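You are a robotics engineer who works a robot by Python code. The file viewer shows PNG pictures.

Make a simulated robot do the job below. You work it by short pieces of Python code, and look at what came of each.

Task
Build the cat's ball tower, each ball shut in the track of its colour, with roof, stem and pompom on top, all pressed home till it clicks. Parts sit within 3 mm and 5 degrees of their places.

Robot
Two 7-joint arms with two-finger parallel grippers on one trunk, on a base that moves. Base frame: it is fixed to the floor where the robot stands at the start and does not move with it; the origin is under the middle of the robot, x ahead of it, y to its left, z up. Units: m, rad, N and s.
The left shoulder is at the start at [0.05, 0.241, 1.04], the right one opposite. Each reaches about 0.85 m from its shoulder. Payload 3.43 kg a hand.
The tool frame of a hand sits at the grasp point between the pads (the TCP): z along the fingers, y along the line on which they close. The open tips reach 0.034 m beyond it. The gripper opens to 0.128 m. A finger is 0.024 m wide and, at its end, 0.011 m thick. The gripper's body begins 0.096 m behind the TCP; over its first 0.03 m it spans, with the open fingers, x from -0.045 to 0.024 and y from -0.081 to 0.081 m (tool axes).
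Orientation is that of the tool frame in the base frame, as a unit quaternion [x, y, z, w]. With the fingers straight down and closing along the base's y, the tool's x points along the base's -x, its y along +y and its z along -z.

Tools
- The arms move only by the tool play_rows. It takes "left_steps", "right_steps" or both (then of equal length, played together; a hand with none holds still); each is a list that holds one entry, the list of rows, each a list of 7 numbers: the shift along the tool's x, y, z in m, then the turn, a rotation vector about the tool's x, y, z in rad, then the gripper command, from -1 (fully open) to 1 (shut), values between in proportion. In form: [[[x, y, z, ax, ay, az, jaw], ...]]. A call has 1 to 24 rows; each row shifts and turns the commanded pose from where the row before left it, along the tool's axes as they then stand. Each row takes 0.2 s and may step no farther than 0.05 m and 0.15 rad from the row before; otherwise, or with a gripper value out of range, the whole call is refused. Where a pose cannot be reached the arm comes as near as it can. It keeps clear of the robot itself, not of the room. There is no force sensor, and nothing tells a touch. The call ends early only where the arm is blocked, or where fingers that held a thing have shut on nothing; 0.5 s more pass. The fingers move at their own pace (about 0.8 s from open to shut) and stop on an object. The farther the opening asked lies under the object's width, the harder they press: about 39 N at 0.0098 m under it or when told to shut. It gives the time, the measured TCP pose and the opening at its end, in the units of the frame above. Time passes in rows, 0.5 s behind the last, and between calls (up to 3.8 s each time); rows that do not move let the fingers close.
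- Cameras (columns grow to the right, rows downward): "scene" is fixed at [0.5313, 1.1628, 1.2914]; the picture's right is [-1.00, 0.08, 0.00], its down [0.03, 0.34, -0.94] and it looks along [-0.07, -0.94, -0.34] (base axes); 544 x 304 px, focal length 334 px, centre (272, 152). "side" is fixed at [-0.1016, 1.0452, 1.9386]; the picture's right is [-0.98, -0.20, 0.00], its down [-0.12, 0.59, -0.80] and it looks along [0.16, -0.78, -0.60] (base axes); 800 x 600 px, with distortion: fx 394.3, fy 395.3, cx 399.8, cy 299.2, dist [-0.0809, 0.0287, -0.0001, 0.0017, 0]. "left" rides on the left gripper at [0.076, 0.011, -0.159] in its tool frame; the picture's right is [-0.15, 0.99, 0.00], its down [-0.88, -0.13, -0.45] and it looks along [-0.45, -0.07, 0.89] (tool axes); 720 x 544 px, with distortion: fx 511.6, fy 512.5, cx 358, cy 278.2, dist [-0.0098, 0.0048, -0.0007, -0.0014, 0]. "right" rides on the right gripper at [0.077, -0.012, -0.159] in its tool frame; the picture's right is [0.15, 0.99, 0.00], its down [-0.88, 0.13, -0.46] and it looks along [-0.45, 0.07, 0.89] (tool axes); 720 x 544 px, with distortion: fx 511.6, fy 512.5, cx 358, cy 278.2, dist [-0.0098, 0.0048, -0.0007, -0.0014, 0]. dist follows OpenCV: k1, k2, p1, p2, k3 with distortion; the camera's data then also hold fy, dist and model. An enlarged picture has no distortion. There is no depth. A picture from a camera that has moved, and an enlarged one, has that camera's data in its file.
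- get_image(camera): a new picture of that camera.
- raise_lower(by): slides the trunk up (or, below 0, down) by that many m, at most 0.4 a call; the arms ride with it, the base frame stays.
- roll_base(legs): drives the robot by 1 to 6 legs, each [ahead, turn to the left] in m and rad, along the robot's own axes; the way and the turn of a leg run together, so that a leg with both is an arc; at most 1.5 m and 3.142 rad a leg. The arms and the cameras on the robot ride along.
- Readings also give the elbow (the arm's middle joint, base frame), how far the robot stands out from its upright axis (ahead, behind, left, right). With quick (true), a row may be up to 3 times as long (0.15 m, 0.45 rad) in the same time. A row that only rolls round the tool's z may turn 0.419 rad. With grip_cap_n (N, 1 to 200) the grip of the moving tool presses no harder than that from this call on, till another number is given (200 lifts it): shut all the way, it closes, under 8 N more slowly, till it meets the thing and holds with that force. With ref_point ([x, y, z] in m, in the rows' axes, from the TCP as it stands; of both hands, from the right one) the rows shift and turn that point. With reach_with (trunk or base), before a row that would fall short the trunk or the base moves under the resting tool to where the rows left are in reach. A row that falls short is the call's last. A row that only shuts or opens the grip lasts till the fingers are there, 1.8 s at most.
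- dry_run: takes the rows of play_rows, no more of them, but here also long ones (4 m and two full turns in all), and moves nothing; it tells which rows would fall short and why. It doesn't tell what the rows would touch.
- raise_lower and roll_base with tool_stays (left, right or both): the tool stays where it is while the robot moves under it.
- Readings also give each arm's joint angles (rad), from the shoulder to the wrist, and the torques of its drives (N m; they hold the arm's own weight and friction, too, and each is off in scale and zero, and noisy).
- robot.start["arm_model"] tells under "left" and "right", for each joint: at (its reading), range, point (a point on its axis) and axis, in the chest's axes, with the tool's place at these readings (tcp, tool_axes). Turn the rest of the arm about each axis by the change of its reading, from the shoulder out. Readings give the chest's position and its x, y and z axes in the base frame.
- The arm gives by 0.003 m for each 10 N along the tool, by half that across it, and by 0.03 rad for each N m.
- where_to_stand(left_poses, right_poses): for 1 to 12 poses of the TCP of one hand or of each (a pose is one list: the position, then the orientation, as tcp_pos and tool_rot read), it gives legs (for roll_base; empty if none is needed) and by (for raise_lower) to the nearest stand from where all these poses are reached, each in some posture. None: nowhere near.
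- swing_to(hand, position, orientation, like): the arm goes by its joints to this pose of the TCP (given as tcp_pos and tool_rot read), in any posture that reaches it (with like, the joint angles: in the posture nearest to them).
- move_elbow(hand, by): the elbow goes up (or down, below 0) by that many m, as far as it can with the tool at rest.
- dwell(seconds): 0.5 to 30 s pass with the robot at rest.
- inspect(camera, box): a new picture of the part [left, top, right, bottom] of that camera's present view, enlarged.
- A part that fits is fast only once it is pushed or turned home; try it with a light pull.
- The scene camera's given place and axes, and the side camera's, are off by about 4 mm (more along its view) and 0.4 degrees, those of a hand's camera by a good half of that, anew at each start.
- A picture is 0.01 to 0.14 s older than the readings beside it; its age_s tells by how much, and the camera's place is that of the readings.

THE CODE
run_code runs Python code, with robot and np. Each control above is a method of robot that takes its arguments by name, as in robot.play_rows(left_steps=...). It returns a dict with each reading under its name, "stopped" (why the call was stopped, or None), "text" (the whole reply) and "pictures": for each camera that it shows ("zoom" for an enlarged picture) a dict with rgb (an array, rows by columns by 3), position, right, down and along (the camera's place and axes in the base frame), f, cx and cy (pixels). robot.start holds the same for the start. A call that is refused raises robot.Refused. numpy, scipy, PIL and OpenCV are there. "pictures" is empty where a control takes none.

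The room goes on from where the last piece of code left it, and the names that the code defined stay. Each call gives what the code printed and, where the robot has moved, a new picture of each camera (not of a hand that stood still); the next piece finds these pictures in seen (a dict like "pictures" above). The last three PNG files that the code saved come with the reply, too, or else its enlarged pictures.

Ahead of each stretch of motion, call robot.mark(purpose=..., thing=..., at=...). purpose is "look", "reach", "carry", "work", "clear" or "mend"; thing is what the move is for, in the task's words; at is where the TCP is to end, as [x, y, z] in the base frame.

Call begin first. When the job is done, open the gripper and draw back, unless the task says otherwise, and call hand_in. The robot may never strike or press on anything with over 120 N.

Request:
begin()

```text
The code runs in /workdir/runs/start0.
t: 0.0
left_tcp_pos: [0.402, 0.1802, 1.0761]
left_tool_rot: [0.0, 1.0, 0.001, 0.0]
left_grip_width: 0.128
left_joint angles: [2.107, 0.653, -1.403, 1.627, -1.075, 2.011, -2.018]
left_joint torques: [11.59, -0.99, 5.7, -2.39, -0.02, -0.14, 0.01]
left_elbow: [0.269, 0.4144, 1.1744]
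right_tcp_pos: [0.4238, -0.1178, 1.017]
right_tool_rot: [0.0, 1.0, 0.0, -0.001]
right_grip_width: 0.128
right_joint angles: [1.834, 0.482, -1.227, 1.628, -1.283, 2.011, -1.888]
right_joint torques: [15.3, -0.44, 4.44, 0.04, 0.06, -0.01, -0.06]
right_elbow: [0.3237, -0.3674, 1.1205]
trunk travel left (down, up): [-0.212, 0.189]
robot x, y, heading: [-0.0018, 0.0023, 0.0]
stands out: [0.469, 0.28, 0.48, 0.437]
chest position: [-0.001, -0.0008, 1.0408]
chest axes: [[1.0, 0.0, 0.0], [0.0, 1.0, 0.0], [0.0, 0.0, 1.0]]
at 0 s; pictures: scene, right, left, side
```

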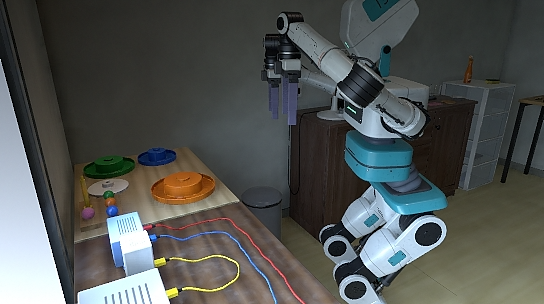

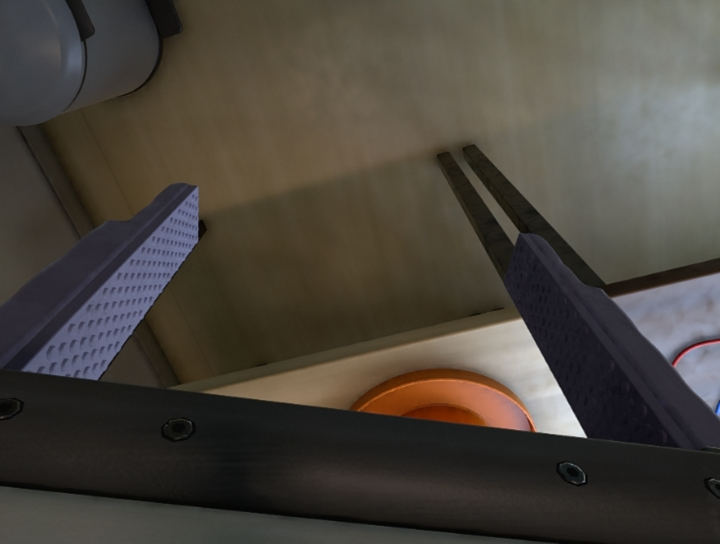

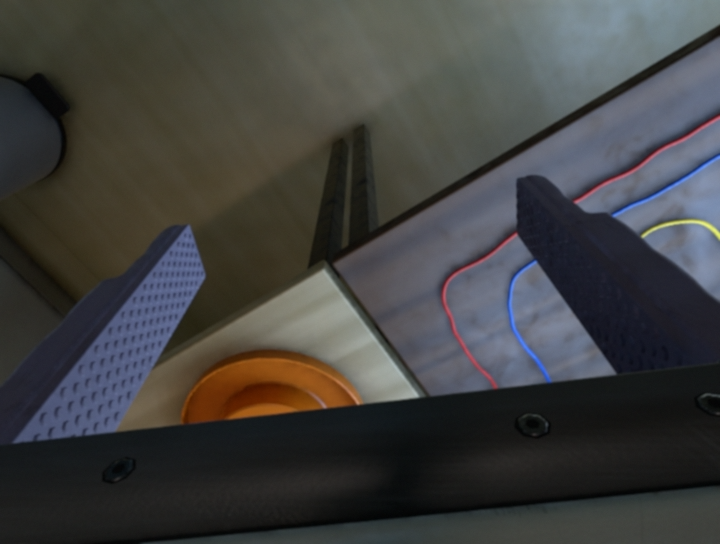

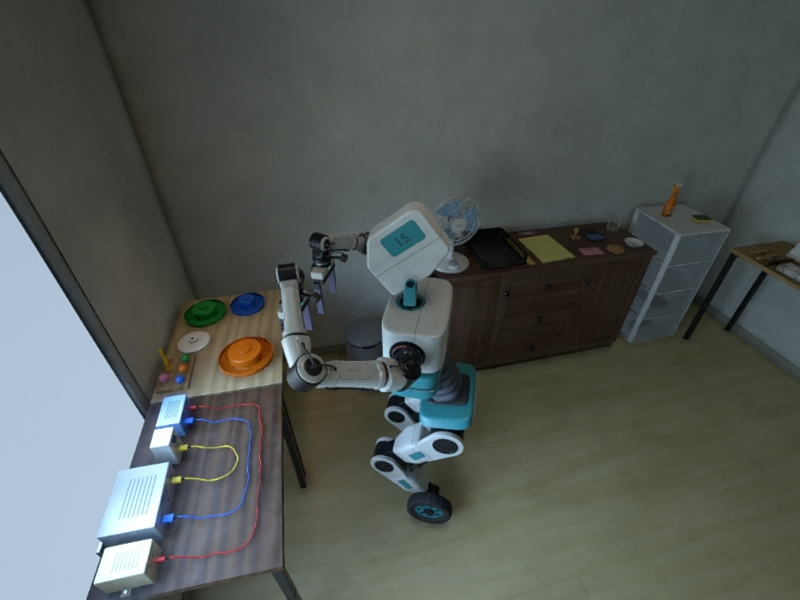

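```python
from PIL import Image
import json
print(robot.start.keys())
def save(p,name):
    Image.fromarray(np.asarray(p['rgb']).astype(np.uint8)).save(name)
r=robot.inspect(camera='scene',box=[70,135,230,225]); z1=r['pictures']['zoom']; print({k:v for k,v in z1.items() if k!='rgb'}, z1['rgb'].shape); save(z1,'a.png')
r=robot.inspect(camera='side',box=[145,280,295,400]); z2=r['pictures']['zoom']; print({k:v for k,v in z2.items() if k!='rgb'}, z2['rgb'].shape); save(z2,'b.png')
print(r['text'])
print(robot.start['arm_model'])
```

```text
dict_keys(['stopped', 'text', 't', 'left_tcp_pos', 'left_tool_rot', 'left_grip_width', 'left_joint angles', 'left_joint torques', 'left_elbow', 'right_tcp_pos', 'right_tool_rot', 'right_grip_width', 'right_joint angles', 'right_joint torques', 'right_elbow', 'trunk travel left (down, up)', 'robot x, y, heading', 'stands out', 'chest position', 'chest axes', 'pictures', 'arm_model'])
{'position': array([0.5313, 1.1628, 1.2914]), 'right': array([-0.9969,  0.079 ,  0.    ]), 'down': array([ 0.0265,  0.335 , -0.9419]), 'along': array([-0.0744, -0.9389, -0.336 ]), 'f': 1130.0, 'cx': 684.1, 'cy': 57.4, 'age_s': 0.061} (304, 544, 3)
{'position': array([-0.1016,  1.0452,  1.9386]), 'right': array([-0.9802, -0.1978,  0.    ]), 'down': array([-0.1186,  0.588 , -0.8001]), 'along': array([ 0.1582, -0.7843, -0.5998]), 'f': 1910.8, 'cx': 1297.5, 'cy': 95.7, 'age_s': 0.077} (602, 800, 3)
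4.85 times; it has an f, cx and cy of its own
{'left': {'at': [2.10731, 0.6531, -1.40377, 1.62717, -1.07582, 2.00992, -2.01708], 'range': [[-1.15192, 2.96706], [-0.40143, 2.56563], [-2.56563, 2.56563], [0.03491, 2.51327], [-2.86234, 2.86234], [-2.00713, 2.00713], [-3.00197, 3.00197]], 'point': [[0.05, 0.1767, 0.0], [0.05, 0.2411, 0.0], [0.1135, 0.2977, 0.0378], [0.2702, 0.4139, 0.1348], [0.3219, 0.3468, 0.1843], [0.4016, 0.1803, 0.2711], [0.4017, 0.1803, 0.2161]], 'axis': [[0.0, -1.0, 0.0], [-0.5111, 0.0, 0.8595], [-0.6826, -0.6076, -0.406], [0.5908, -0.132, -0.7959], [-0.391, 0.8161, -0.4255], [0.9017, 0.4324, 0.0008], [-0.0009, 0.0, 1.0]], 'slides': [False, False, False, False, False, False, False], 'tcp': [0.4018, 0.1803, 0.0351], 'tool_axes': [[-1.0, -0.0008, -0.0009], [-0.0008, 1.0, 0.0], [0.0009, 0.0, -1.0]]}, 'right': {'at': [1.83434, 0.48206, -1.22627, 1.62892, -1.28247, 2.00992, -1.88862], 'range': [[-1.15192, 2.96706], [-0.40143, 2.56563], [-2.56563, 2.56563], [0.03491, 2.51327], [-2.86234, 2.86234], [-2.00713, 2.00713], [-3.00197, 3.00197]], 'point': [[0.05, -0.1768, 0.0], [0.05, -0.2412, 0.0], [0.1296, -0.2843, 0.0215], [0.3219, -0.3682, 0.0803], [0.3665, -0.294, 0.1263], [0.4242, -0.1186, 0.2131], [0.4242, -0.1186, 0.1581]], 'axis': [[0.0, -1.0, 0.0], [0.2605, 0.0, -0.9655], [0.8555, -0.4636, 0.2308], [-0.3963, -0.2992, 0.868], [0.2831, 0.8595, 0.4256], [-0.95, 0.3122, 0.0014], [-0.0012, 0.0008, -1.0]], 'slides': [False, False, False, False, False, False, False], 'tcp': [0.424, -0.1184, -0.0229], 'tool_axes': [[-1.0, -0.0004, 0.0012], [-0.0004, 1.0, 0.0008], [-0.0012, 0.0008, -1.0]]}}
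at 0 s; pictures: a.png, b.png
```

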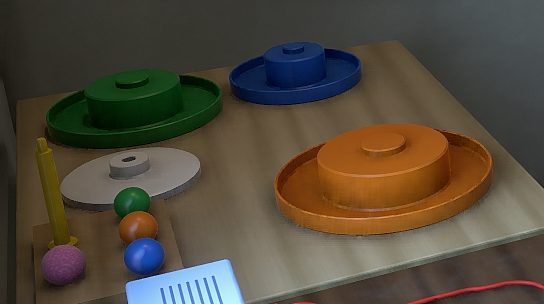

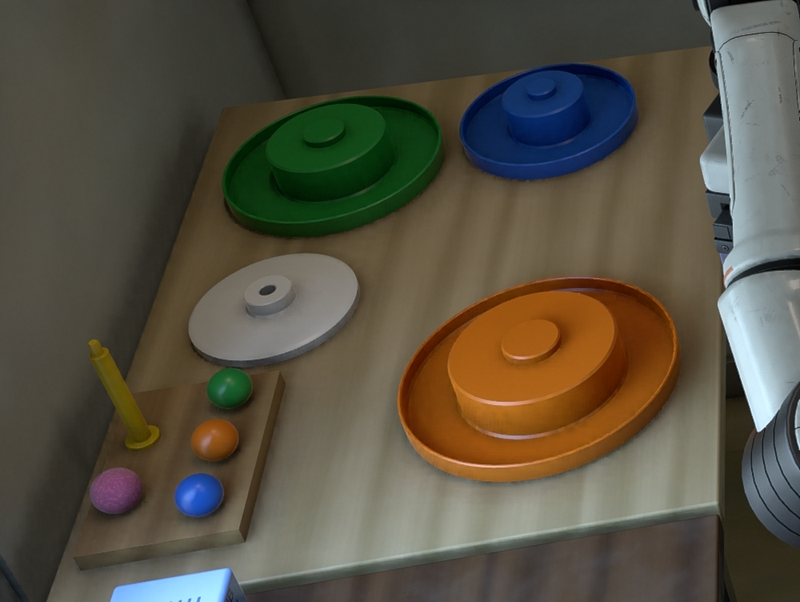

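```python
Z={}
def zoom(cam,box,name):
    r=robot.inspect(camera=cam,box=box); z=r['pictures']['zoom']; Z[name]=z; save(z,name+'.png'); print(name,{k:v for k,v in z.items() if k in('f','cx','cy')},z['rgb'].shape); return z
zoom('side',[210,328,282,382],'s_or');zoom('side',[150,325,222,395],'s_small');zoom('side',[180,285,270,335],'s_gb')
```

```text
s_or {'f': 4177.2, 'cx': 2059.5, 'cy': -300.4} (602, 800, 3)
s_small {'f': 3256.1, 'cx': 2218.5, 'cy': -216.5} (602, 800, 3)
s_gb {'f': 3328.9, 'cx': 1907.4, 'cy': 207.1} (602, 800, 3)
at 0 s; pictures: s_or.png, s_small.png, s_gb.png
```

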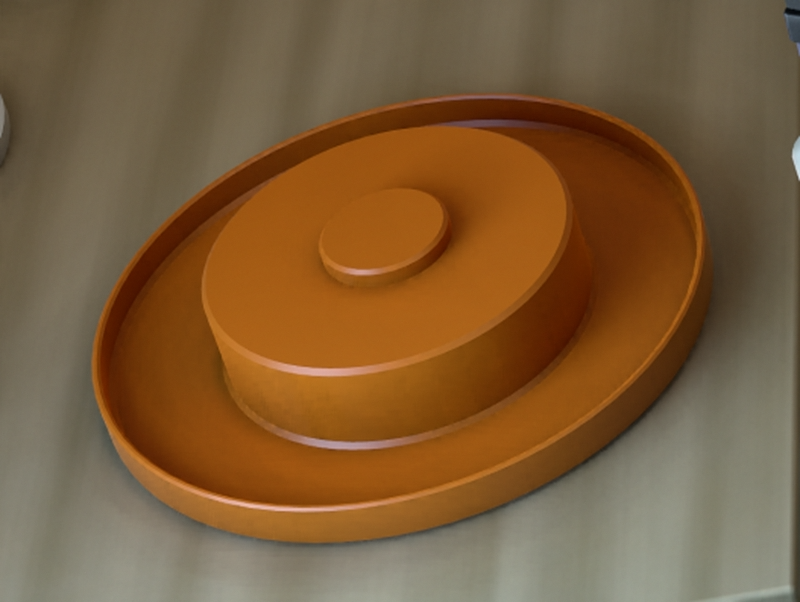

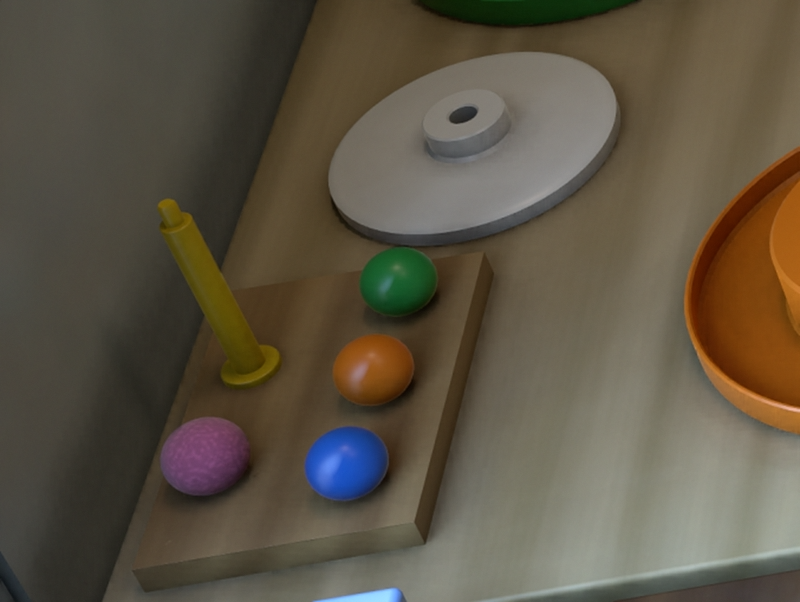

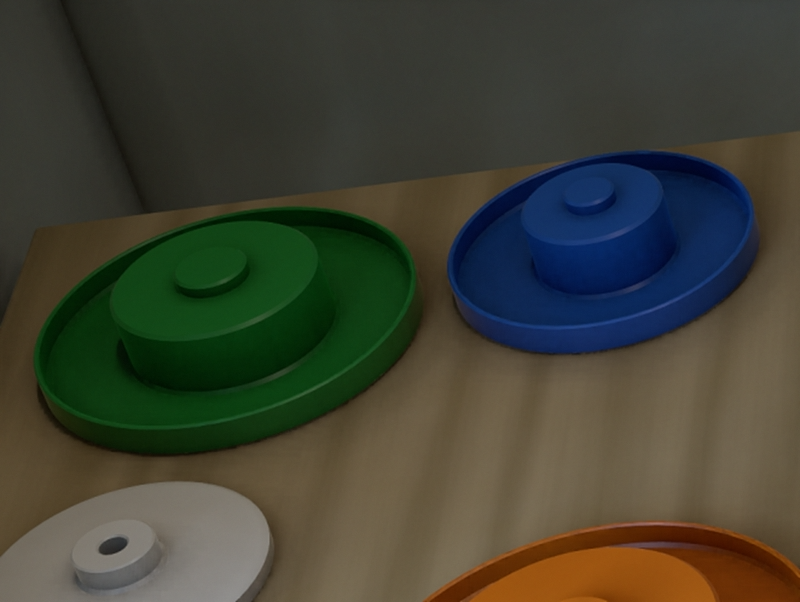

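```python
zoom('scene',[145,165,222,208],'c_or');zoom('scene',[68,170,158,224],'c_small');zoom('scene',[78,140,182,185],'c_gb')
```

```text
c_or {'f': 2363.5, 'cx': 897.2, 'cy': -91.7} (304, 544, 3)
c_small {'f': 1883.3, 'cx': 1167.1, 'cy': -101.3} (304, 544, 3)
c_gb {'f': 1749.9, 'cx': 1014.8, 'cy': 97.1} (304, 544, 3)
at 0 s; pictures: c_or.png, c_small.png, c_gb.png
```

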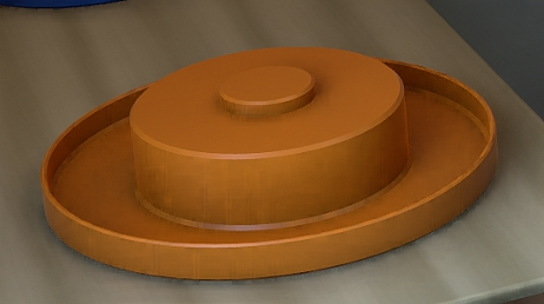

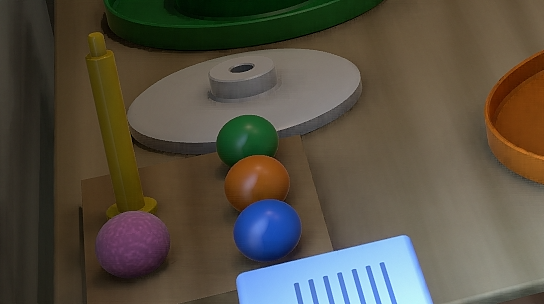

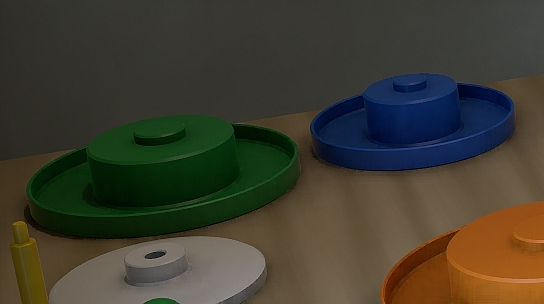

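```python
import cv2
from scipy.spatial.transform import Rotation as Rot
from scipy.optimize import least_squares
def ray(z,u,v):
    if 'dist' in z and z['dist'] is not None:
        K=np.array([[z['f'],0,z['cx']],[0,z.get('fy',z['f']),z['cy']],[0,0,1]])
        x,y=cv2.undistortPoints(np.array([[[u,v]]],float),K,np.array(z['dist'],float))[0,0]
    else:
        x=(u-z['cx'])/z['f'];y=(v-z['cy'])/z['f']
    d=np.array(z['along'])+x*np.array(z['right'])+y*np.array(z['down'])
    return np.array(z['position'],float),d/np.linalg.norm(d)
def proj(z,P):
    P=np.atleast_2d(P)-np.array(z['position'])
    x=P@z['right']/(P@z['along']);y=P@z['down']/(P@z['along'])
    if 'dist' in z and z['dist'] is not None:
        k1,k2,p1,p2,k3=z['dist'];r2=x*x+y*y;s=1+k1*r2+k2*r2*r2+k3*r2**3
        x,y=x*s+2*p1*x*y+p2*(r2+2*x*x),y*s+p1*(r2+2*y*y)+2*p2*x*y
    return np.stack([x*z['f']+z['cx'],y*z.get('fy',z['f'])+z['cy']],1)
def tri(obs):
    A=np.zeros((3,3));b=np.zeros(3);rs=[]
    for z,u,v in obs:
        o,d=ray(z,u,v);M=np.eye(3)-np.outer(d,d);A+=M;b+=M@o;rs.append((o,M))
    P=np.linalg.solve(A,b)
    return P,[round(float(np.linalg.norm(M@(P-o))),4) for o,M in rs]
def onz(z,u,v,h):
    o,d=ray(z,u,v);return o+d*(h-o[2])/d[2]
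np.set_printoptions(precision=4,suppress=True)
pts={'or_peg':[(Z['s_or'],384,229),(Z['c_or'],266.5,83)],
'gr_peg':[(Z['s_gb'],212,267),(Z['c_gb'],159,128)],
'bl_peg':[(Z['s_gb'],589.5,191),(Z['c_gb'],409.5,79.5)],
'roofhole':[(Z['s_small'],463,114.5),(Z['c_small'],242,68)],
'stemtop':[(Z['s_small'],167.5,205),(Z['c_small'],95.5,35)],
'gball':[(Z['s_small'],399,282),(Z['c_small'],247,142)],
'oball':[(Z['s_small'],373.5,369.5),(Z['c_small'],257,184)],
'bball':[(Z['s_small'],347,463.5),(Z['c_small'],267.5,230)],
'pom':[(Z['s_small'],205.5,456),(Z['c_small'],133.5,245)],
'boardcorner':[(Z['s_small'],484,252),(Z['c_small'],299,135)],
'tablecornerFL':[(z2,223,108),(z1,17,100)],
}
for k,o in pts.items(): print(k,*tri(o))
```

```text
or_peg [0.769  0.0205 0.7974] [0.0019, 0.0019]
gr_peg [ 1.115  -0.2056  0.7959] [0.0017, 0.0017]
bl_peg [ 0.9436 -0.3116  0.7964] [0.0021, 0.0021]
roofhole [ 1.0508 -0.0119  0.7716] [0.0024, 0.0024]
stemtop [1.0498 0.1601 0.8705] [0.0021, 0.0021]
gball [1.0033 0.1062 0.7752] [0.0021, 0.0021]
oball [0.978  0.1606 0.7752] [0.0024, 0.0024]
bball [0.9525 0.2154 0.7751] [0.0023, 0.0023]
pom [1.0204 0.2238 0.7741] [0.0028, 0.0028]
boardcorner [0.9892 0.0664 0.7595] [0.0023, 0.0023]
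tablecornerFL [ 1.2943 -0.2749  0.744 ] [0.0023, 0.0023]
at 0 s; pictures: none, as the robot has not moved
```

```python
S0=robot.start['pictures']
print({k:v for k,v in S0['side'].items() if k!='rgb'})
print({k:v for k,v in S0['left'].items() if k!='rgb'})
print('far right corner',onz(z1,397,40,0.742))
print('near front corner',onz(z2,719,505,0.742), onz(S0['left'],326,261,0.742))
print(tri([(z2,719,505),(S0['left'],326,261)]))
for p in [(180,386),(510,309)]: print(onz(S0['right'],*p,0.742))
print(onz(z2,48,600,.742),onz(z2,240,588,.742))
def plan(z,h,x0,x1,y0,y1,res):
    xs=np.arange(x1,x0,-res);ys=np.arange(y1,y0,-res)
    X,Y=np.meshgrid(xs,ys,indexing='ij')
    uv=proj(z,np.stack([X.ravel(),Y.ravel(),np.full(X.size,h)],1)).astype(np.float32)
    return cv2.remap(np.asarray(z['rgb']).astype(np.uint8),uv[:,0].reshape(X.shape),uv[:,1].reshape(X.shape),cv2.INTER_LINEAR)
Image.fromarray(plan(z2,0.76,0.45,1.35,-0.55,0.4,0.001)).save('plan.png')
zoom('side',[350,350,500,540],'s_base');zoom('scene',[280,130,480,304],'c_base')
```

```text
{'position': array([-0.1016,  1.0452,  1.9386]), 'right': array([-0.9802, -0.1978,  0.    ]), 'down': array([-0.1186,  0.588 , -0.8001]), 'along': array([ 0.1582, -0.7843, -0.5998]), 'f': 394.3, 'cx': 399.8, 'cy': 299.2, 'fy': 395.3, 'dist': array([-0.0809,  0.0287, -0.0001,  0.0017,  0.    ]), 'model': 'radial', 'age_s': 0.077}
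{'position': array([0.326 , 0.192 , 1.2348]), 'right': array([ 0.1464,  0.9892, -0.0011]), 'down': array([ 0.8802, -0.1298,  0.4565]), 'along': array([ 0.4515, -0.0678, -0.8897]), 'f': 511.6, 'cx': 358.0, 'cy': 278.2, 'fy': 512.5, 'dist': array([-0.0098,  0.0048, -0.0007, -0.0014,  0.    ]), 'model': 'radial', 'age_s': 0.031}
far right corner [ 0.8363 -0.4848  0.742 ]
near front corner [0.5649 0.1166 0.742 ] [0.5508 0.1238 0.742 ]
(array([0.5524, 0.1258, 0.7526]), [0.0059, 0.0059])
[ 0.7228 -0.267   0.742 ]
[0.579  0.0559 0.742 ]
[1.0314 0.3078 0.742 ] [0.8933 0.2682 0.742 ]
s_base {'f': 1204.2, 'cx': 321.3, 'cy': -155.1} (602, 800, 3)
c_base {'f': 584.5, 'cx': 83.3, 'cy': 38.4} (304, 544, 3)
at 0 s; pictures: plan.png, s_base.png, c_base.png
```

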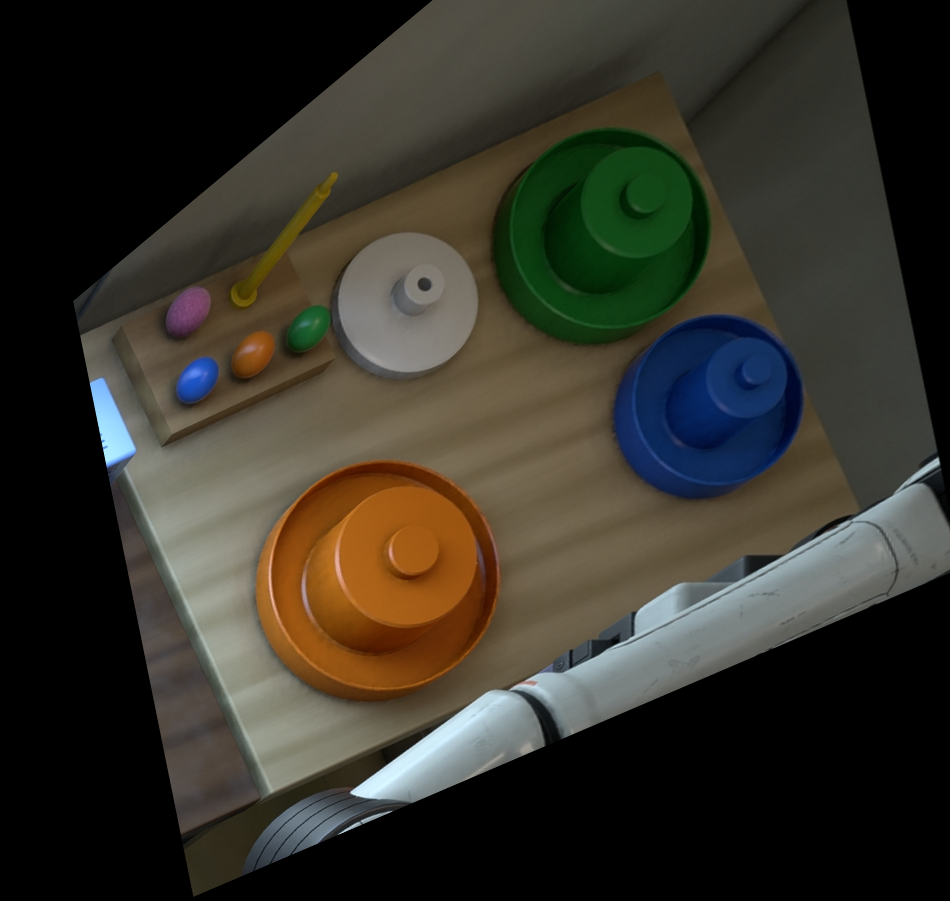

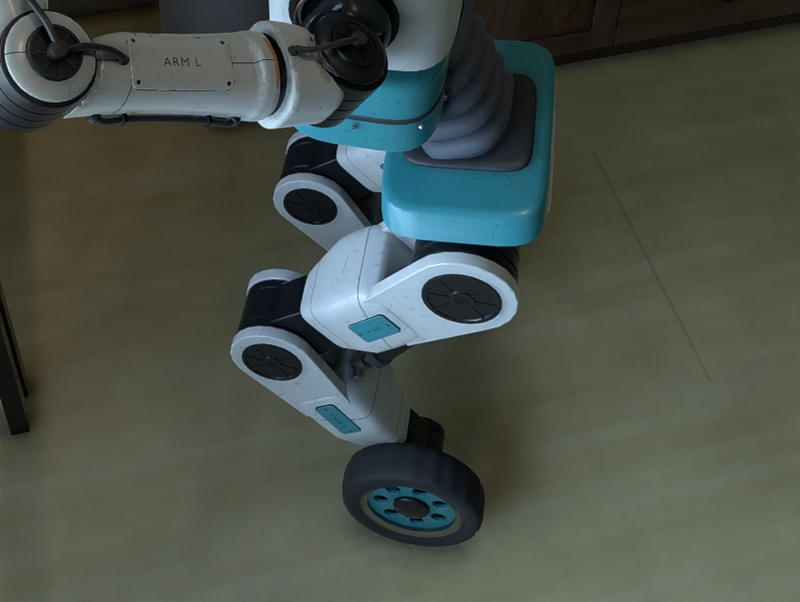

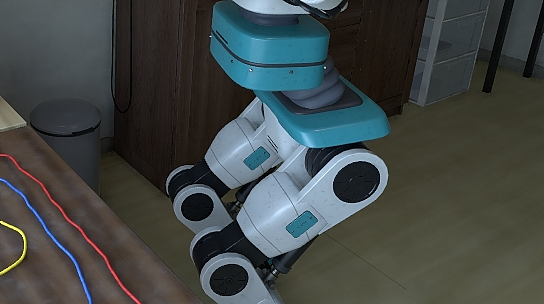

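```python
cb,sb=Z['c_base'],Z['s_base']
for n,a,b in [('knee',(228,283),(272,362)),('hip',(355,183),(462,299)),('pelvis',(303,140),(395,215)),('screw1',(262,69),(356,127)),('screw2',(291,71),(421,127)),('rknee',(196,207),(310,206))]:
    print(n,*tri([(cb,*a),(sb,*b)]))
zoom('side',[255,360,375,500],'s_leg')
zoom('scene',[240,0,440,190],'c_arm')
zoom('side',[260,200,470,420],'s_arm')
print('leg feet', onz(S0['right'],444,154,0),onz(S0['right'],470,147,0),onz(S0['right'],202,226,0), onz(S0['left'],339,141,0),onz(S0['left'],361,126,0))
print('bin',onz(S0['right'],160,60,0),onz(S0['right'],120,97,0),onz(S0['right'],180,30,0))
print('wall base right',onz(S0['right'],45,125,0),onz(S0['right'],178,380,0))
```

```text
knee [0.1415 0.1775 0.3711] [0.0028, 0.0028]
hip [-0.1034  0.1834  0.6115] [0.0004, 0.0004]
pelvis [-0.0091  0.1306  0.6841] [0.0013, 0.0013]
screw1 [0.061  0.0942 0.8161] [0.0224, 0.0224]
screw2 [-0.0151  0.0634  0.797 ] [0.0213, 0.0213]
rknee [ 0.1428 -0.0799  0.379 ] [0.0007, 0.0007]
s_leg {'f': 1628.0, 'cx': 760.1, 'cy': -251.2} (602, 800, 3)
c_arm {'f': 535.3, 'cx': 163.2, 'cy': 243.2} (304, 544, 3)
s_arm {'f': 1062.4, 'cx': 496.5, 'cy': 270.7} (602, 800, 3)
leg feet [0.5953 0.1075 0.    ] [0.5709 0.1629 0.    ] [ 0.8547 -0.4412  0.    ] [0.5828 0.107  0.    ] [0.5559 0.1639 0.    ]
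bin [ 0.4888 -0.533   0.    ] [ 0.5773 -0.6216  0.    ] [ 0.4246 -0.4904  0.    ]
wall base right [ 0.6626 -0.7917  0.    ] [ 1.3405 -0.5052  0.    ]
at 0 s; pictures: s_leg.png, c_arm.png, s_arm.png
```

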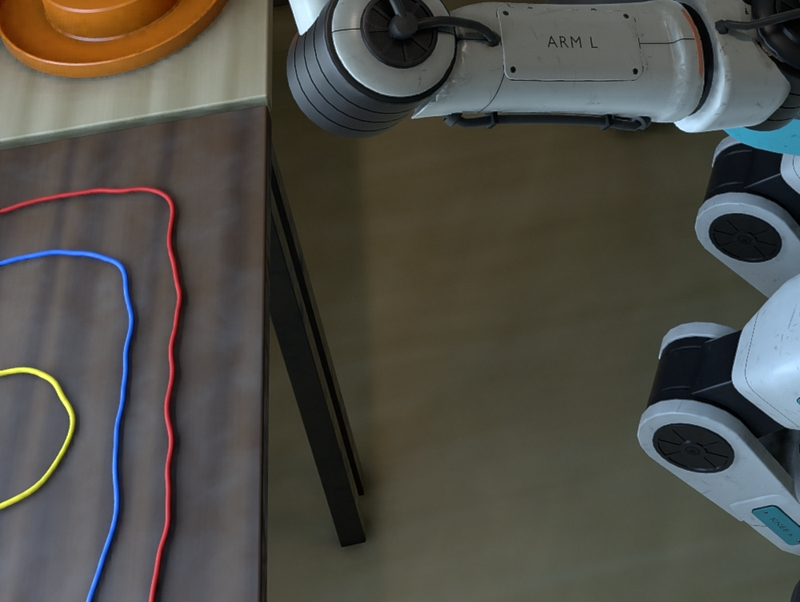

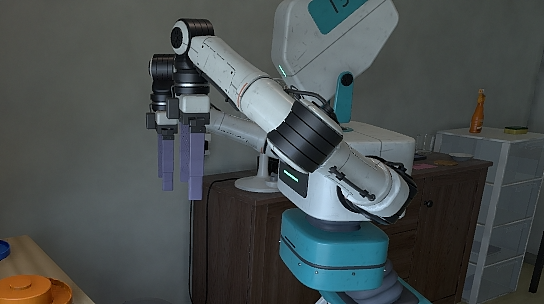

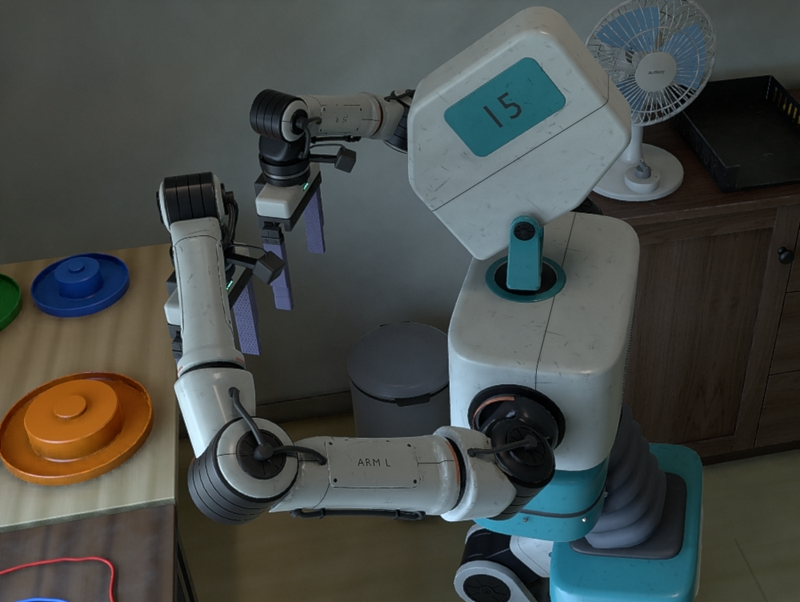

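```python
for h in (0.09,0.1,0.11): print('wheel hub',onz(sb,411,508,h))
print('wheel front/back', onz(sb,345,495,0.1),onz(sb,484,500,0.1))
zoom('scene',[230,175,300,245],'c_bin');zoom('side',[335,305,400,370],'s_bin');zoom('right',[0,0,240,180],'r_bin')
```

```text
wheel hub [-0.0663  0.2008  0.09  ]
wheel hub [-0.0665  0.2053  0.1   ]
wheel hub [-0.0667  0.2099  0.11  ]
wheel front/back [0.0318 0.2063 0.1   ] [-0.1704  0.1728  0.1   ]
c_bin {'f': 1452.9, 'cx': 302.4, 'cy': -99.9} (304, 544, 3)
s_bin {'f': 3633.1, 'cx': 699.5, 'cy': -53.1} (602, 800, 3)
r_bin {'f': 1532.8, 'cx': 1073.2, 'cy': 836.3} (546, 720, 3)
at 0 s; pictures: c_bin.png, s_bin.png, r_bin.png
```

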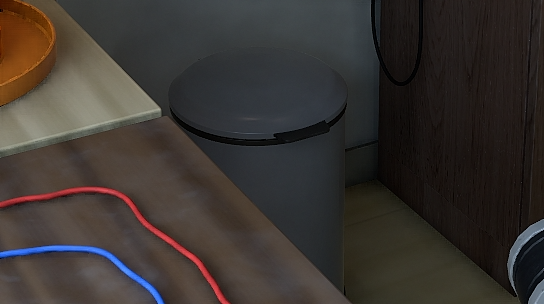

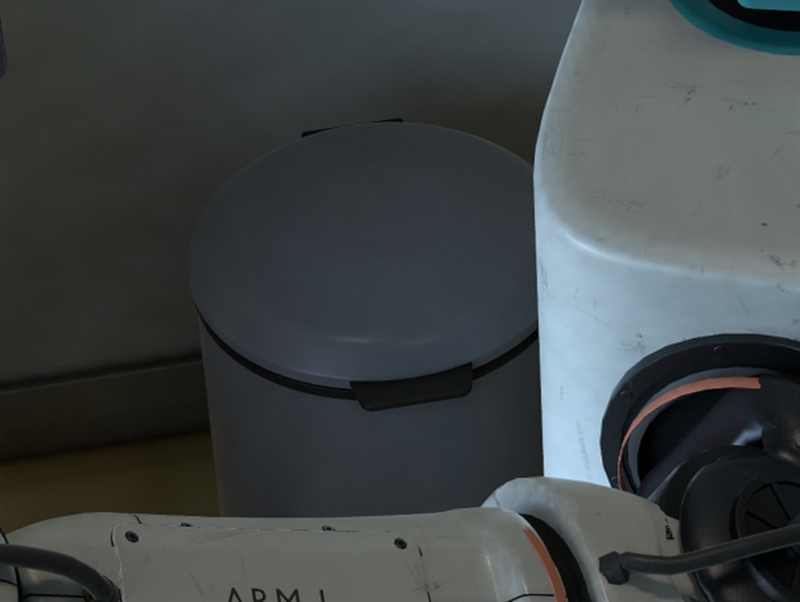

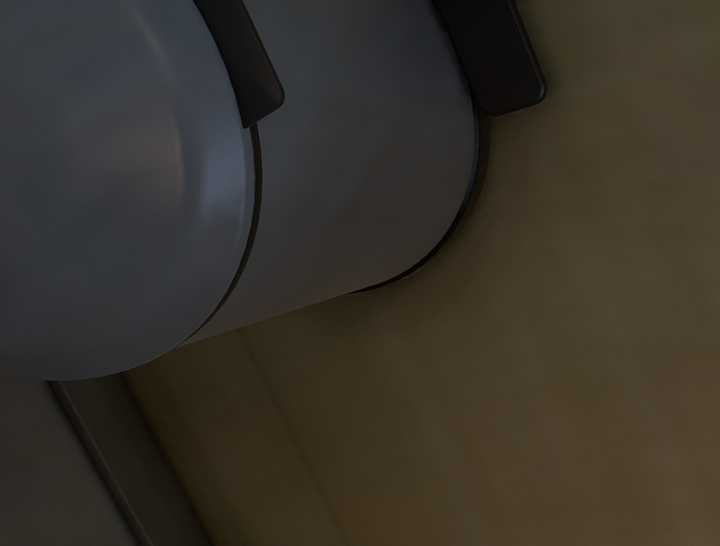

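```python
ca=Z['c_arm']
def ony(z,u,v,y):
    o,d=ray(z,u,v);return o+d*(y-o[1])/d[1]
print('led',ony(ca,291,178,0),'teal bottom front',ony(ca,292,272,0),'head',ony(ca,283,72,0),ony(ca,277,30,0))
AM=robot.start['arm_model']
def fk(hand,q):
    m=AM[hand];R=np.eye(3);t=np.zeros(3);pts=[]
    for i in range(7):
        p=np.array(m['point'][i]);a=np.array(m['axis'][i]);a=a/np.linalg.norm(a)
        pts.append(R@p+t)
        Ri=Rot.from_rotvec(a*(q[i]-m['at'][i])).as_matrix()
        t=R@(p-Ri@p)+t;R=R@Ri
    return R@np.array(m['tcp'])+t,R@np.array(m['tool_axes']).T,np.array(pts)
TH=np.radians(24.7);C0=np.array([0.558,0.12,0]);U=np.array([np.cos(TH),np.sin(TH),0]);V=np.array([-np.sin(TH),np.cos(TH),0]);EZ=np.array([0,0,1.])
def T2B(u,v,z): return C0+u*U+v*V+z*EZ
def B2T(P): P=np.array(P)-C0; return np.array([P@U,P@V,P[2]])
RD=np.diag([-1.,1,-1])
def Rz(a): return Rot.from_rotvec([0,0,a]).as_matrix()
def Ry(a): return Rot.from_rotvec([0,a,0]).as_matrix()
def ori(yaw,tilt): # degrees; yaw relative to table, tilt forward
    return Rz(TH+np.radians(yaw))@Ry(-np.radians(tilt))@RD
def ik(hand,P,R,chest,head,q0=None):
    Rc=Rz(head);Pc=Rc.T@(P-chest);Rt=Rc.T@R
    rg=np.array(AM[hand]['range']);q0=np.array(AM[hand]['at']) if q0 is None else np.array(q0)
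    q0=np.clip(q0,rg[:,0]+1e-3,rg[:,1]-1e-3)
    def f(q):
        p,r,_=fk(hand,q)
        return np.r_[(p-Pc)*10,Rot.from_matrix(r.T@Rt).as_rotvec()*3,0.01*(q-q0),0.1*np.maximum(0,0.25-np.minimum(q-rg[:,0],rg[:,1]-q))]
    s=least_squares(f,q0,bounds=(rg[:,0],rg[:,1]));p,r,pts=fk(hand,s.x)
    return s.x,np.linalg.norm(p-Pc),pts@Rc.T+chest
for su,sv,hz in [(-0.21,-0.28,1.04),(-0.21,-0.28,1.12)]:
    ch=T2B(su,sv,hz);print('stand',su,sv,hz)
    for n,h,p,y,t in [('oball','left',(.399,-.139,.79),-10,20),('gball','left',(.399,-.199,.79),-10,20),('oplace','left',(.15,-.09,.785),-90,0),('oplace2','left',(.06,-.179,.785),0,0),('stem','left',(.464,-.169,.85),-15,20),('pom','left',(.464,-.099,.79),-15,20),('stemT','left',(.15,-.179,1.0),-25,20),('pomT','left',(.15,-.179,1.07),-25,20),
        ('green','right',(.37,-.529,.79),0,0),('blue','right',(.17,-.553,.79),0,0),('roof','right',(.393,-.326,.79),20,0),('gT','right',(.15,-.179,.86),30,0),('rT','right',(.15,-.179,.96),30,0)]:
        q,e,pts=ik(h,T2B(*p),ori(y,t),ch,TH);print(n,np.round(q,2),round(e,4),'elbow',np.round(B2T(pts[3]),2))
```

```text
led [0.1493 0.     1.0236] teal bottom front [0.1279 0.     0.7928] head [0.1853 0.     1.2521] [0.2042 0.     1.3345]
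stand -0.21 -0.28 1.04
oball [ 1.61  0.51 -1.72  1.42 -1.77  1.19 -2.35] 0.0 elbow [0.12 0.1  1.05]
gball [ 1.61  0.36 -1.73  1.35 -1.77  1.21 -2.27] 0.0 elbow [0.14 0.05 1.05]
oplace [ 2.33  0.44 -2.57  2.37 -1.61  0.74 -3.  ] 0.0349 elbow [0.06 0.08 1.22]
oplace2 [ 1.58  0.59 -1.66  2.39 -1.63  1.51 -1.34] 0.0 elbow [0.11 0.12 1.04]
stem [ 1.68  0.28 -1.68  0.97 -1.59  1.25 -2.69] 0.0 elbow [0.14 0.03 1.07]
pom [ 1.59  0.44 -1.71  1.05 -1.62  1.14 -2.76] 0.0 elbow [0.13 0.07 1.04]
stemT [ 1.99  0.7  -1.32  2.18 -1.31  1.64 -2.03] 0.0 elbow [0.07 0.15 1.15]
pomT [ 2.11  0.65 -1.25  2.01 -1.19  1.75 -2.1 ] 0.0 elbow [0.06 0.13 1.18]
green [ 1.5   0.59 -1.48  1.17 -1.64  1.59 -2.56] 0.0 elbow [ 0.11 -0.68  1.02]
blue [ 1.43  1.13 -1.46  2.13 -1.63  1.59 -2.15] 0.0 elbow [-0.01 -0.79  1.02]
roof [ 1.54  0.01 -1.55  0.7  -1.6   1.56 -2.79] 0.0 elbow [ 0.15 -0.5   1.03]
gT [ 1.62 -0.08 -1.44  1.54 -1.53  1.7  -2.04] 0.0 elbow [ 0.15 -0.48  1.06]
rT [ 1.87 -0.09 -1.39  1.43 -1.29  1.76 -2.09] 0.0 elbow [ 0.13 -0.47  1.13]
stand -0.21 -0.28 1.12
oball [ 1.48  0.48 -1.78  1.36 -1.86  1.06 -2.32] 0.0 elbow [0.12 0.09 1.09]
gball [ 1.48  0.33 -1.79  1.28 -1.86  1.08 -2.24] 0.0 elbow [0.14 0.04 1.09]
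oplace [ 2.06  0.47 -2.57  2.24 -1.77  0.75 -3.  ] 0.0206 elbow [0.1  0.09 1.24]
oplace2 [ 1.36  0.59 -1.77  2.32 -1.92  1.46 -1.36] 0.0 elbow [0.1  0.12 1.06]
stem [ 1.56  0.27 -1.73  0.97 -1.65  1.11 -2.67] 0.0 elbow [0.14 0.03 1.11]
pom [ 1.47  0.4  -1.78  0.97 -1.64  0.99 -2.77] 0.0 elbow [0.13 0.06 1.09]
stemT [ 1.84  0.73 -1.43  2.33 -1.53  1.53 -1.96] 0.0 elbow [0.07 0.15 1.19]
pomT [ 1.97  0.71 -1.33  2.2  -1.34  1.62 -2.02] 0.0 elbow [0.07 0.15 1.22]
green [ 1.38  0.56 -1.53  1.12 -1.69  1.44 -2.58] 0.0 elbow [ 0.11 -0.67  1.07]
blue [ 1.3   1.11 -1.58  2.08 -1.8   1.41 -2.15] 0.0 elbow [-0.01 -0.79  1.08]
roof [ 1.42 -0.03 -1.63  0.61 -1.62  1.42 -2.84] 0.0001 elbow [ 0.15 -0.49  1.07]
gT [ 1.48 -0.07 -1.56  1.56 -1.66  1.59 -2.04] 0.0 elbow [ 0.15 -0.48  1.09]
rT [ 1.65 -0.08 -1.41  1.53 -1.49  1.72 -2.04] 0.0 elbow [ 0.15 -0.48  1.15]
at 0 s; pictures: none, as the robot has not moved
```

```python
from scipy.ndimage import map_coordinates, gaussian_filter
def circ(c,r,ang,R=None):
    p=np.stack([r*np.cos(ang),r*np.sin(ang),0*ang],1)
    return np.array(c)+(p if R is None else p@R.T)
def overlay(z,curves,name,scale=1.5,crop=None):
    im=np.asarray(z['rgb']).astype(np.float32);im=(255*(im/255)**0.7).astype(np.uint8)
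    ox=oy=0
    if crop: ox,oy=crop[:2];im=im[crop[1]:crop[3],crop[0]:crop[2]]
    im=cv2.resize(im,None,fx=scale,fy=scale,interpolation=cv2.INTER_CUBIC)
    for c in curves:
        uv=proj(z,c) if c.shape[1]==3 else c
        for u,v in uv:
            if abs(u)<5000 and abs(v)<5000: cv2.circle(im,(int(round(((u-ox+.5)*scale-.5)*8)),int(round(((v-oy+.5)*scale-.5)*8))),6,(255,255,255) if c.shape[1]==3 else (255,0,0),-1,cv2.LINE_AA,3)
    Image.fromarray(im).save(name)
def fitc(obs,c0,r0):
    # obs: list of (z, pts)
    def f(p):
        return np.concatenate([[ (np.linalg.norm(onz(z,u,v,p[2])[:2]-p[:2])-p[3]) for u,v in pts] for z,pts in obs])
    s=least_squares(f,[*c0,r0]);return s.x,np.abs(s.fun).max()
# make the two fixed cameras agree: small turns of both, least change
def corr(z,w,t=(0,0,0)):
    R=Rot.from_rotvec(w).as_matrix();z=dict(z)
    for k in('right','down','along'): z[k]=R@np.array(z[k])
    z['position']=np.array(z['position'])+t
    return z
def f(p):
    r=[]
    for k,o in pts_.items():
        oo=[(corr(o[0][0],p[:3]),*o[0][1:]),(corr(o[1][0],p[3:]),*o[1][1:])]
        P,_=tri(oo)
        for z,u,v in oo: r+=list((proj(z,P)[0]-(u,v))/z['f']*2500)
    return np.r_[r,p/0.005]
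pts_={'or_peg':[(Z['s_or'],384,229),(Z['c_or'],266.5,83)],'gr_peg':[(Z['s_gb'],212,267),(Z['c_gb'],159,128)],'bl_peg':[(Z['s_gb'],589.5,191),(Z['c_gb'],409.5,79.5)],'roofhole':[(Z['s_small'],463,114.5),(Z['c_small'],242,68)],'stemtop':[(Z['s_small'],167.5,205),(Z['c_small'],95.5,35)],'gball':[(Z['s_small'],399,282),(Z['c_small'],247,142)],'oball':[(Z['s_small'],373.5,369.5),(Z['c_small'],257,184)],'bball':[(Z['s_small'],347,463.5),(Z['c_small'],267.5,230)],'pom':[(Z['s_small'],205.5,456),(Z['c_small'],133.5,245)]}
s=least_squares(f,np.zeros(6));W={'side':s.x[:3],'scene':s.x[3:]};print(np.degrees(s.x),np.abs(s.fun).max())
ZC={k:corr(z,W['side' if k[0]=='s' else 'scene']) for k,z in Z.items() if k[0] in 'sc'}
P0={k:tri([(corr(o[0][0],W['side']),*o[0][1:]),(corr(o[1][0],W['scene']),*o[1][1:])])[0] for k,o in pts_.items()}
for k in P0: print(k,P0[k],B2T(P0[k]))
def fitrz(z,pts,cxy,h0):
    s=least_squares(lambda p:[np.linalg.norm(onz(z,u,v,p[1])[:2]-cxy)-p[0] for u,v in pts],[0.05,h0]);return s.x,round(np.abs(s.fun).max(),4)
c=P0['or_peg'][:2];z=ZC['s_or']
print('o peg',fitrz(z,[(319,243),(362,276),(410,264),(449,219),(404,188),(350,202)],c,.8))
print('o hub',fitrz(z,[(201,290),(330,377),(480,326),(573,210),(440,127),(290,172)],c,.79))
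print('o rim',fitrz(z,[(92,365),(290,512),(560,432),(706,230),(490,95),(230,175)],c,.76))
print('o bottom',[onz(z,320,544,h)-np.r_[c,0] for h in (.74,.745)])
c=P0['gr_peg'][:2];z=ZC['s_gb']
print('g peg',fitrz(z,[(175,275),(200,290),(248,261),(222,246)],c,.8))
print('g hub',fitrz(z,[(110,300),(180,341),(280,311),(319,258),(245,222),(160,246)],c,.79))
print('g rim',fitrz(z,[(34,365),(150,431),(330,372),(418,272),(290,207),(120,257)],c,.76))
c=P0['bl_peg'][:2]
print('b peg',fitrz(z,[(565,197),(583,208),(615,188),(596,176)],c,.8))
print('b hub',fitrz(z,[(520,215),(570,246),(663,191),(610,163)],c,.79))
print('b rim',fitrz(z,[(447,268),(550,329),(700,285),(755,212),(645,151),(510,187)],c,.76))
c=P0['roofhole'][:2];z=ZC['s_small']
print('r knob',fitrz(z,[(423,124),(450,141),(505,107),(476,89)],c,.77))
print('r hole',fitrz(z,[(449,118),(459,124),(478,112),(468,106)],c,.77))
print('r disc',fitrz(z,[(329,178),(410,235),(540,201),(619,105),(535,52),(400,88)],c,.75))
for n,w in (('gball',68),('bball',73),('pom',78)): print(n,w/z['f']*((P0[n]-z['position'])@z['along']))
c=P0['stemtop'][:2]
print('collar',fitrz(z,[(221,374),(240,384),(279,356),(265,345)],c,.76))
print('shoulder',fitrz(z,[(161,227),(172,233),(192,218)],c,.86))
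```

```text
[ 0.0225  0.1961  0.1044  0.0036 -0.0793 -0.0576] 0.8026877354265188
or_peg [0.7663 0.0247 0.7981] [ 0.1494 -0.1736  0.7981]
gr_peg [ 1.1086 -0.1964  0.7987] [ 0.368  -0.5175  0.7987]
bl_peg [ 0.9392 -0.3037  0.7983] [ 0.1693 -0.5442  0.7983]
roofhole [ 1.0453 -0.0047  0.774 ] [ 0.3906 -0.3169  0.774 ]
stemtop [1.0441 0.1668 0.8727] [ 0.4611 -0.1606  0.8727]
gball [0.9984 0.1123 0.7773] [ 0.3969 -0.191   0.7773]
oball [0.9734 0.1662 0.7771] [ 0.3967 -0.1316  0.7771]
bball [0.9482 0.2204 0.7768] [ 0.3964 -0.0718  0.7768]
pom [1.0152 0.2295 0.7763] [ 0.4611 -0.0915  0.7763]
o peg (array([0.0242, 0.797 ]), np.float64(0.0005))
o hub (array([0.0679, 0.789 ]), np.float64(0.003))
o rim (array([0.1137, 0.7643]), np.float64(0.0024))
o bottom [array([-0.0189,  0.1073,  0.74  ]), array([-0.0225,  0.1111,  0.745 ])]
g peg (array([0.0194, 0.7978]), np.float64(0.0007))
g hub (array([0.0538, 0.7893]), np.float64(0.0007))
g rim (array([0.0982, 0.7663]), np.float64(0.0055))
b peg (array([0.0145, 0.7979]), np.float64(0.0009))
b hub (array([0.0395, 0.7895]), np.float64(0.0012))
b rim (array([0.0843, 0.766 ]), np.float64(0.0016))
r knob (array([0.0199, 0.7738]), np.float64(0.0006))
r hole (array([0.007 , 0.7738]), np.float64(0.0001))
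r disc (array([0.07  , 0.7557]), np.float64(0.0008))
gball 0.0334566931524645
bball 0.03384628339440026
pom 0.03625319586791144
collar (array([0.0127, 0.7659]), np.float64(0.0001))
shoulder (array([0.0065, 0.8609]), np.float64(0.0001))
at 0 s; pictures: none, as the robot has not moved
```

```python
def sim(legs,p0=(-0.0018,0.0023,0)):
    x,y,h=p0;out=[]
    for d,a in legs:
        for i in range(40):
            x+=d/40*np.cos(h+a/80);y+=d/40*np.sin(h+a/80);h+=a/40;out.append((x,y,h))
    return np.array(out)
goal=T2B(-0.2,-0.265,0);print(goal)
def mk(p): return [[0.12,p[0]],[p[1],0],[0.12,TH-p[0]]]
s=least_squares(lambda p:sim(mk(p))[-1,:2]-goal[:2],[-0.5,0.3]);legs=[[float(a),float(b)] for a,b in mk(s.x)];print(legs)
tr=sim(legs)
def boxd(pt,x0,x1,w):
    m=9
    for x,y,h in tr:
        q=Rz(h)[:2,:2].T@(np.array(pt)-(x,y));m=min(m,np.hypot(max(x0-q[0],q[0]-x1,0),max(abs(q[1])-w,0)))
    return round(m,3)
for n,p in [('leg1',(0.589,0.107)),('leg2',(0.563,0.163)),('leg3',(.855,-.441)),('pedal',(.4246,-.49)),('pedal2',(.35,-.52)),('bin',(.489,-.533))]:
    print(n,'knees',boxd(p,-.28,.21,.19),'wheels',boxd(p,-.17,.04,.21))
print('corner vs chest',boxd((.558,.12),-.28,.15,.16))
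```

```text
[ 0.487  -0.2043  0.    ]
[[0.12, -0.5668492906207526], [0.30860228992067473, 0.0], [0.12, 0.997945615863352]]
leg1 knees 0.052 wheels 0.155
leg2 knees 0.113 wheels 0.189
leg3 knees 0.168 wheels 0.252
pedal knees 0.029 wheels 0.024
pedal2 knees 0.04 wheels 0.062
bin knees 0.066 wheels 0.089
corner vs chest 0.116
at 0 s; pictures: none, as the robot has not moved
```

```python
for hd,su,sv in [(17,-0.19,-0.255),(15,-0.185,-0.25),(19,-0.18,-0.255)]:
    goal=T2B(su,sv,0);HD=np.radians(hd)
    def mk(p): return [[0.14,p[0]],[p[1],0],[0.12,HD-p[0]]]
    s=least_squares(lambda p:sim(mk(p))[-1,:2]-goal[:2],[-0.5,0.3]);legs=[[float(a),float(b)] for a,b in mk(s.x)];print(hd,goal,legs)
    tr=sim(legs)
    for n,p in [('leg1',(0.589,0.107)),('pedal',(.4246,-.48)),('pedal2',(.35,-.51)),('bin',(.489,-.533))]:
        print('  ',n,'knees',boxd(p,0,.21,.19),'wheels',boxd(p,-.17,.04,.21))
    print('   corner vs chest',boxd((.558,.12),-.28,.15,.16))
    ch=goal+1.04*EZ
    for n,h,p,y,t in [('stem','left',(.461,-.161,.85),-15,10),('pom','left',(.461,-.092,.79),-15,10),('stemT','left',(.15,-.174,1.0),-25,10),('pomT','left',(.15,-.174,1.07),-25,10),
        ('green','right',(.368,-.518,.79),0,0),('blue','right',(.17,-.544,.79),0,0),('roof','right',(.39,-.317,.79),20,10),('gT','right',(.15,-.174,.86),30,0),('rT','right',(.15,-.174,.96),30,10)]:
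        q,e,pts=ik(h,T2B(*p),ori(y,t),ch,HD);print('  ',n,np.round(q,2),round(e,4),'elbow',np.round(B2T(pts[3]),2))
```

```text
17 [ 0.4919 -0.1911  0.    ] [[0.14, -0.5307735555411734], [0.28340170464282766, 0.0], [0.12, 0.8274795283802094]]
   leg1 knees 0.067 wheels 0.135
   pedal knees 0.046 wheels 0.047
   pedal2 knees 0.11 wheels 0.075
   bin knees 0.087 wheels 0.116
   corner vs chest 0.118
   stem [ 1.7   0.42 -1.67  1.06 -1.53  1.43 -2.62] 0.0 elbow [0.19 0.04 1.08]
   pom [ 1.61  0.59 -1.7   1.15 -1.57  1.33 -2.69] 0.0 elbow [0.18 0.1  1.05]
   stemT [ 2.04  0.71 -1.33  2.16 -1.13  1.74 -1.91] 0.0 elbow [0.13 0.13 1.16]
   pomT [ 2.29  0.68 -1.44  1.98 -0.96  1.76 -2.03] 0.0 elbow [0.1  0.13 1.21]
   green [ 1.51  0.44 -1.5   1.1  -1.64  1.59 -2.62] 0.0 elbow [ 0.1  -0.65  1.02]
   blue [ 1.43  1.   -1.45  2.07 -1.64  1.61 -2.21] 0.0 elbow [-0.02 -0.77  1.02]
   roof [ 1.52  0.06 -1.54  1.02 -1.71  1.41 -2.65] 0.0 elbow [ 0.14 -0.54  1.02]
   gT [ 1.65 -0.16 -1.46  1.56 -1.5   1.67 -2.08] 0.0 elbow [ 0.14 -0.47  1.07]
   rT [ 1.82 -0.12 -1.29  1.63 -1.47  1.73 -2.02] 0.0 elbow [ 0.13 -0.49  1.12]
15 [ 0.4944 -0.1844  0.    ] [[0.14, -0.5093320891182486], [0.2817775957239779, 0.0], [0.12, 0.771131476917398]]
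   leg1 knees 0.067 wheels 0.128
   pedal knees 0.058 wheels 0.057
   pedal2 knees 0.121 wheels 0.084
   bin knees 0.096 wheels 0.125
   corner vs chest 0.118
   stem [ 1.7   0.48 -1.67  1.15 -1.54  1.44 -2.57] 0.0 elbow [0.2  0.06 1.08]
   pom [ 1.61  0.66 -1.7   1.24 -1.59  1.33 -2.64] 0.0 elbow [0.19 0.11 1.05]
   stemT [ 2.05  0.73 -1.33  2.19 -1.11  1.74 -1.86] 0.0 elbow [0.15 0.13 1.16]
   pomT [ 2.31  0.7  -1.44  2.01 -0.94  1.76 -1.99] 0.0 elbow [0.12 0.13 1.21]
   green [ 1.51  0.4  -1.5   1.07 -1.64  1.58 -2.64] 0.0 elbow [ 0.1  -0.65  1.02]
   blue [ 1.43  0.97 -1.45  2.05 -1.64  1.61 -2.23] 0.0 elbow [-0.03 -0.77  1.02]
   roof [ 1.52  0.02 -1.54  1.01 -1.71  1.41 -2.67] 0.0 elbow [ 0.13 -0.54  1.02]
   gT [ 1.68 -0.18 -1.49  1.56 -1.47  1.64 -2.09] 0.0 elbow [ 0.13 -0.47  1.07]
   rT [ 1.82 -0.13 -1.29  1.64 -1.46  1.72 -2.03] 0.0 elbow [ 0.12 -0.49  1.12]
19 [ 0.501  -0.1869  0.    ] [[0.14, -0.5152017828247952], [0.2907135914155101, 0.0], [0.12, 0.8468143407037179]]
   leg1 knees 0.059 wheels 0.13
   pedal knees 0.055 wheels 0.042
   pedal2 knees 0.118 wheels 0.078
   bin knees 0.089 wheels 0.113
   corner vs chest 0.112
   stem [ 1.7   0.38 -1.67  1.07 -1.53  1.43 -2.61] 0.0 elbow [0.19 0.05 1.08]
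   pom [ 1.61  0.55 -1.7   1.16 -1.58  1.33 -2.68] 0.0 elbow [0.18 0.1  1.05]
   stemT [ 2.04  0.67 -1.33  2.16 -1.12  1.73 -1.9 ] 0.0 elbow [0.14 0.13 1.16]
   pomT [ 2.27  0.64 -1.4   1.98 -0.96  1.76 -2.02] 0.0 elbow [0.11 0.13 1.21]
   green [ 1.5   0.53 -1.49  1.22 -1.65  1.59 -2.56] 0.0 elbow [ 0.11 -0.67  1.02]
   blue [ 1.43  1.08 -1.46  2.14 -1.63  1.6  -2.18] 0.0 elbow [-0.02 -0.78  1.02]
   roof [ 1.51  0.14 -1.54  1.15 -1.73  1.42 -2.58] 0.0 elbow [ 0.15 -0.56  1.02]
   gT [ 1.62 -0.12 -1.44  1.62 -1.51  1.69 -2.01] 0.0 elbow [ 0.15 -0.47  1.06]
   rT [ 1.81 -0.08 -1.28  1.69 -1.46  1.74 -1.95] 0.0 elbow [ 0.15 -0.48  1.12]
at 0 s; pictures: none, as the robot has not moved
```

```python
goal=T2B(-0.185,-0.252,0);HD=np.radians(17)
s=least_squares(lambda p:sim(mk(p))[-1,:2]-goal[:2],[-0.5,0.3]);legs=[[float(a),float(b)] for a,b in mk(s.x)];print(goal,legs)
robot.mark(purpose='reach',thing='orange ball',at=[float(x) for x in goal+Rz(HD)@np.array([0.402,0.18,1.076])])
r=robot.roll_base(legs=legs);print(r['text']);LAST=r
```

```text
[ 0.4952 -0.1862  0.    ] [[0.14, -0.5165556204660129], [0.28423925385030985, 0.0], [0.12, 0.8132615933050489]]
t: 11.9
left_tcp_pos: [0.8391, 0.0975, 1.0756]
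left_tool_rot: [-0.146, 0.989, 0.0, 0.0]
left_grip_width: 0.128
left_joint angles: [2.107, 0.654, -1.401, 1.628, -1.077, 2.011, -2.016]
left_joint torques: [11.84, -1.05, 5.65, -2.39, -0.04, -0.17, 0.0]
left_elbow: [0.6439, 0.2848, 1.177]
right_tcp_pos: [0.9465, -0.1825, 1.0177]
right_tool_rot: [-0.146, 0.989, 0.001, 0.0]
right_grip_width: 0.128
right_joint angles: [1.834, 0.482, -1.225, 1.628, -1.283, 2.011, -1.888]
right_joint torques: [15.41, -0.88, 4.5, -0.1, 0.04, 0.01, -0.06]
right_elbow: [0.9195, -0.4483, 1.1192]
trunk travel left (down, up): [-0.212, 0.189]
robot x, y, heading: [0.5057, -0.1943, 0.29]
stands out: [0.469, 0.28, 0.48, 0.437]
chest position: [0.5051, -0.1905, 1.0409]
chest axes: [[0.9575, 0.2884, 0.0001], [-0.2884, 0.9575, 0.0001], [0.0, -0.0001, 1.0]]
at 12 s; pictures: scene, right, left, side
```

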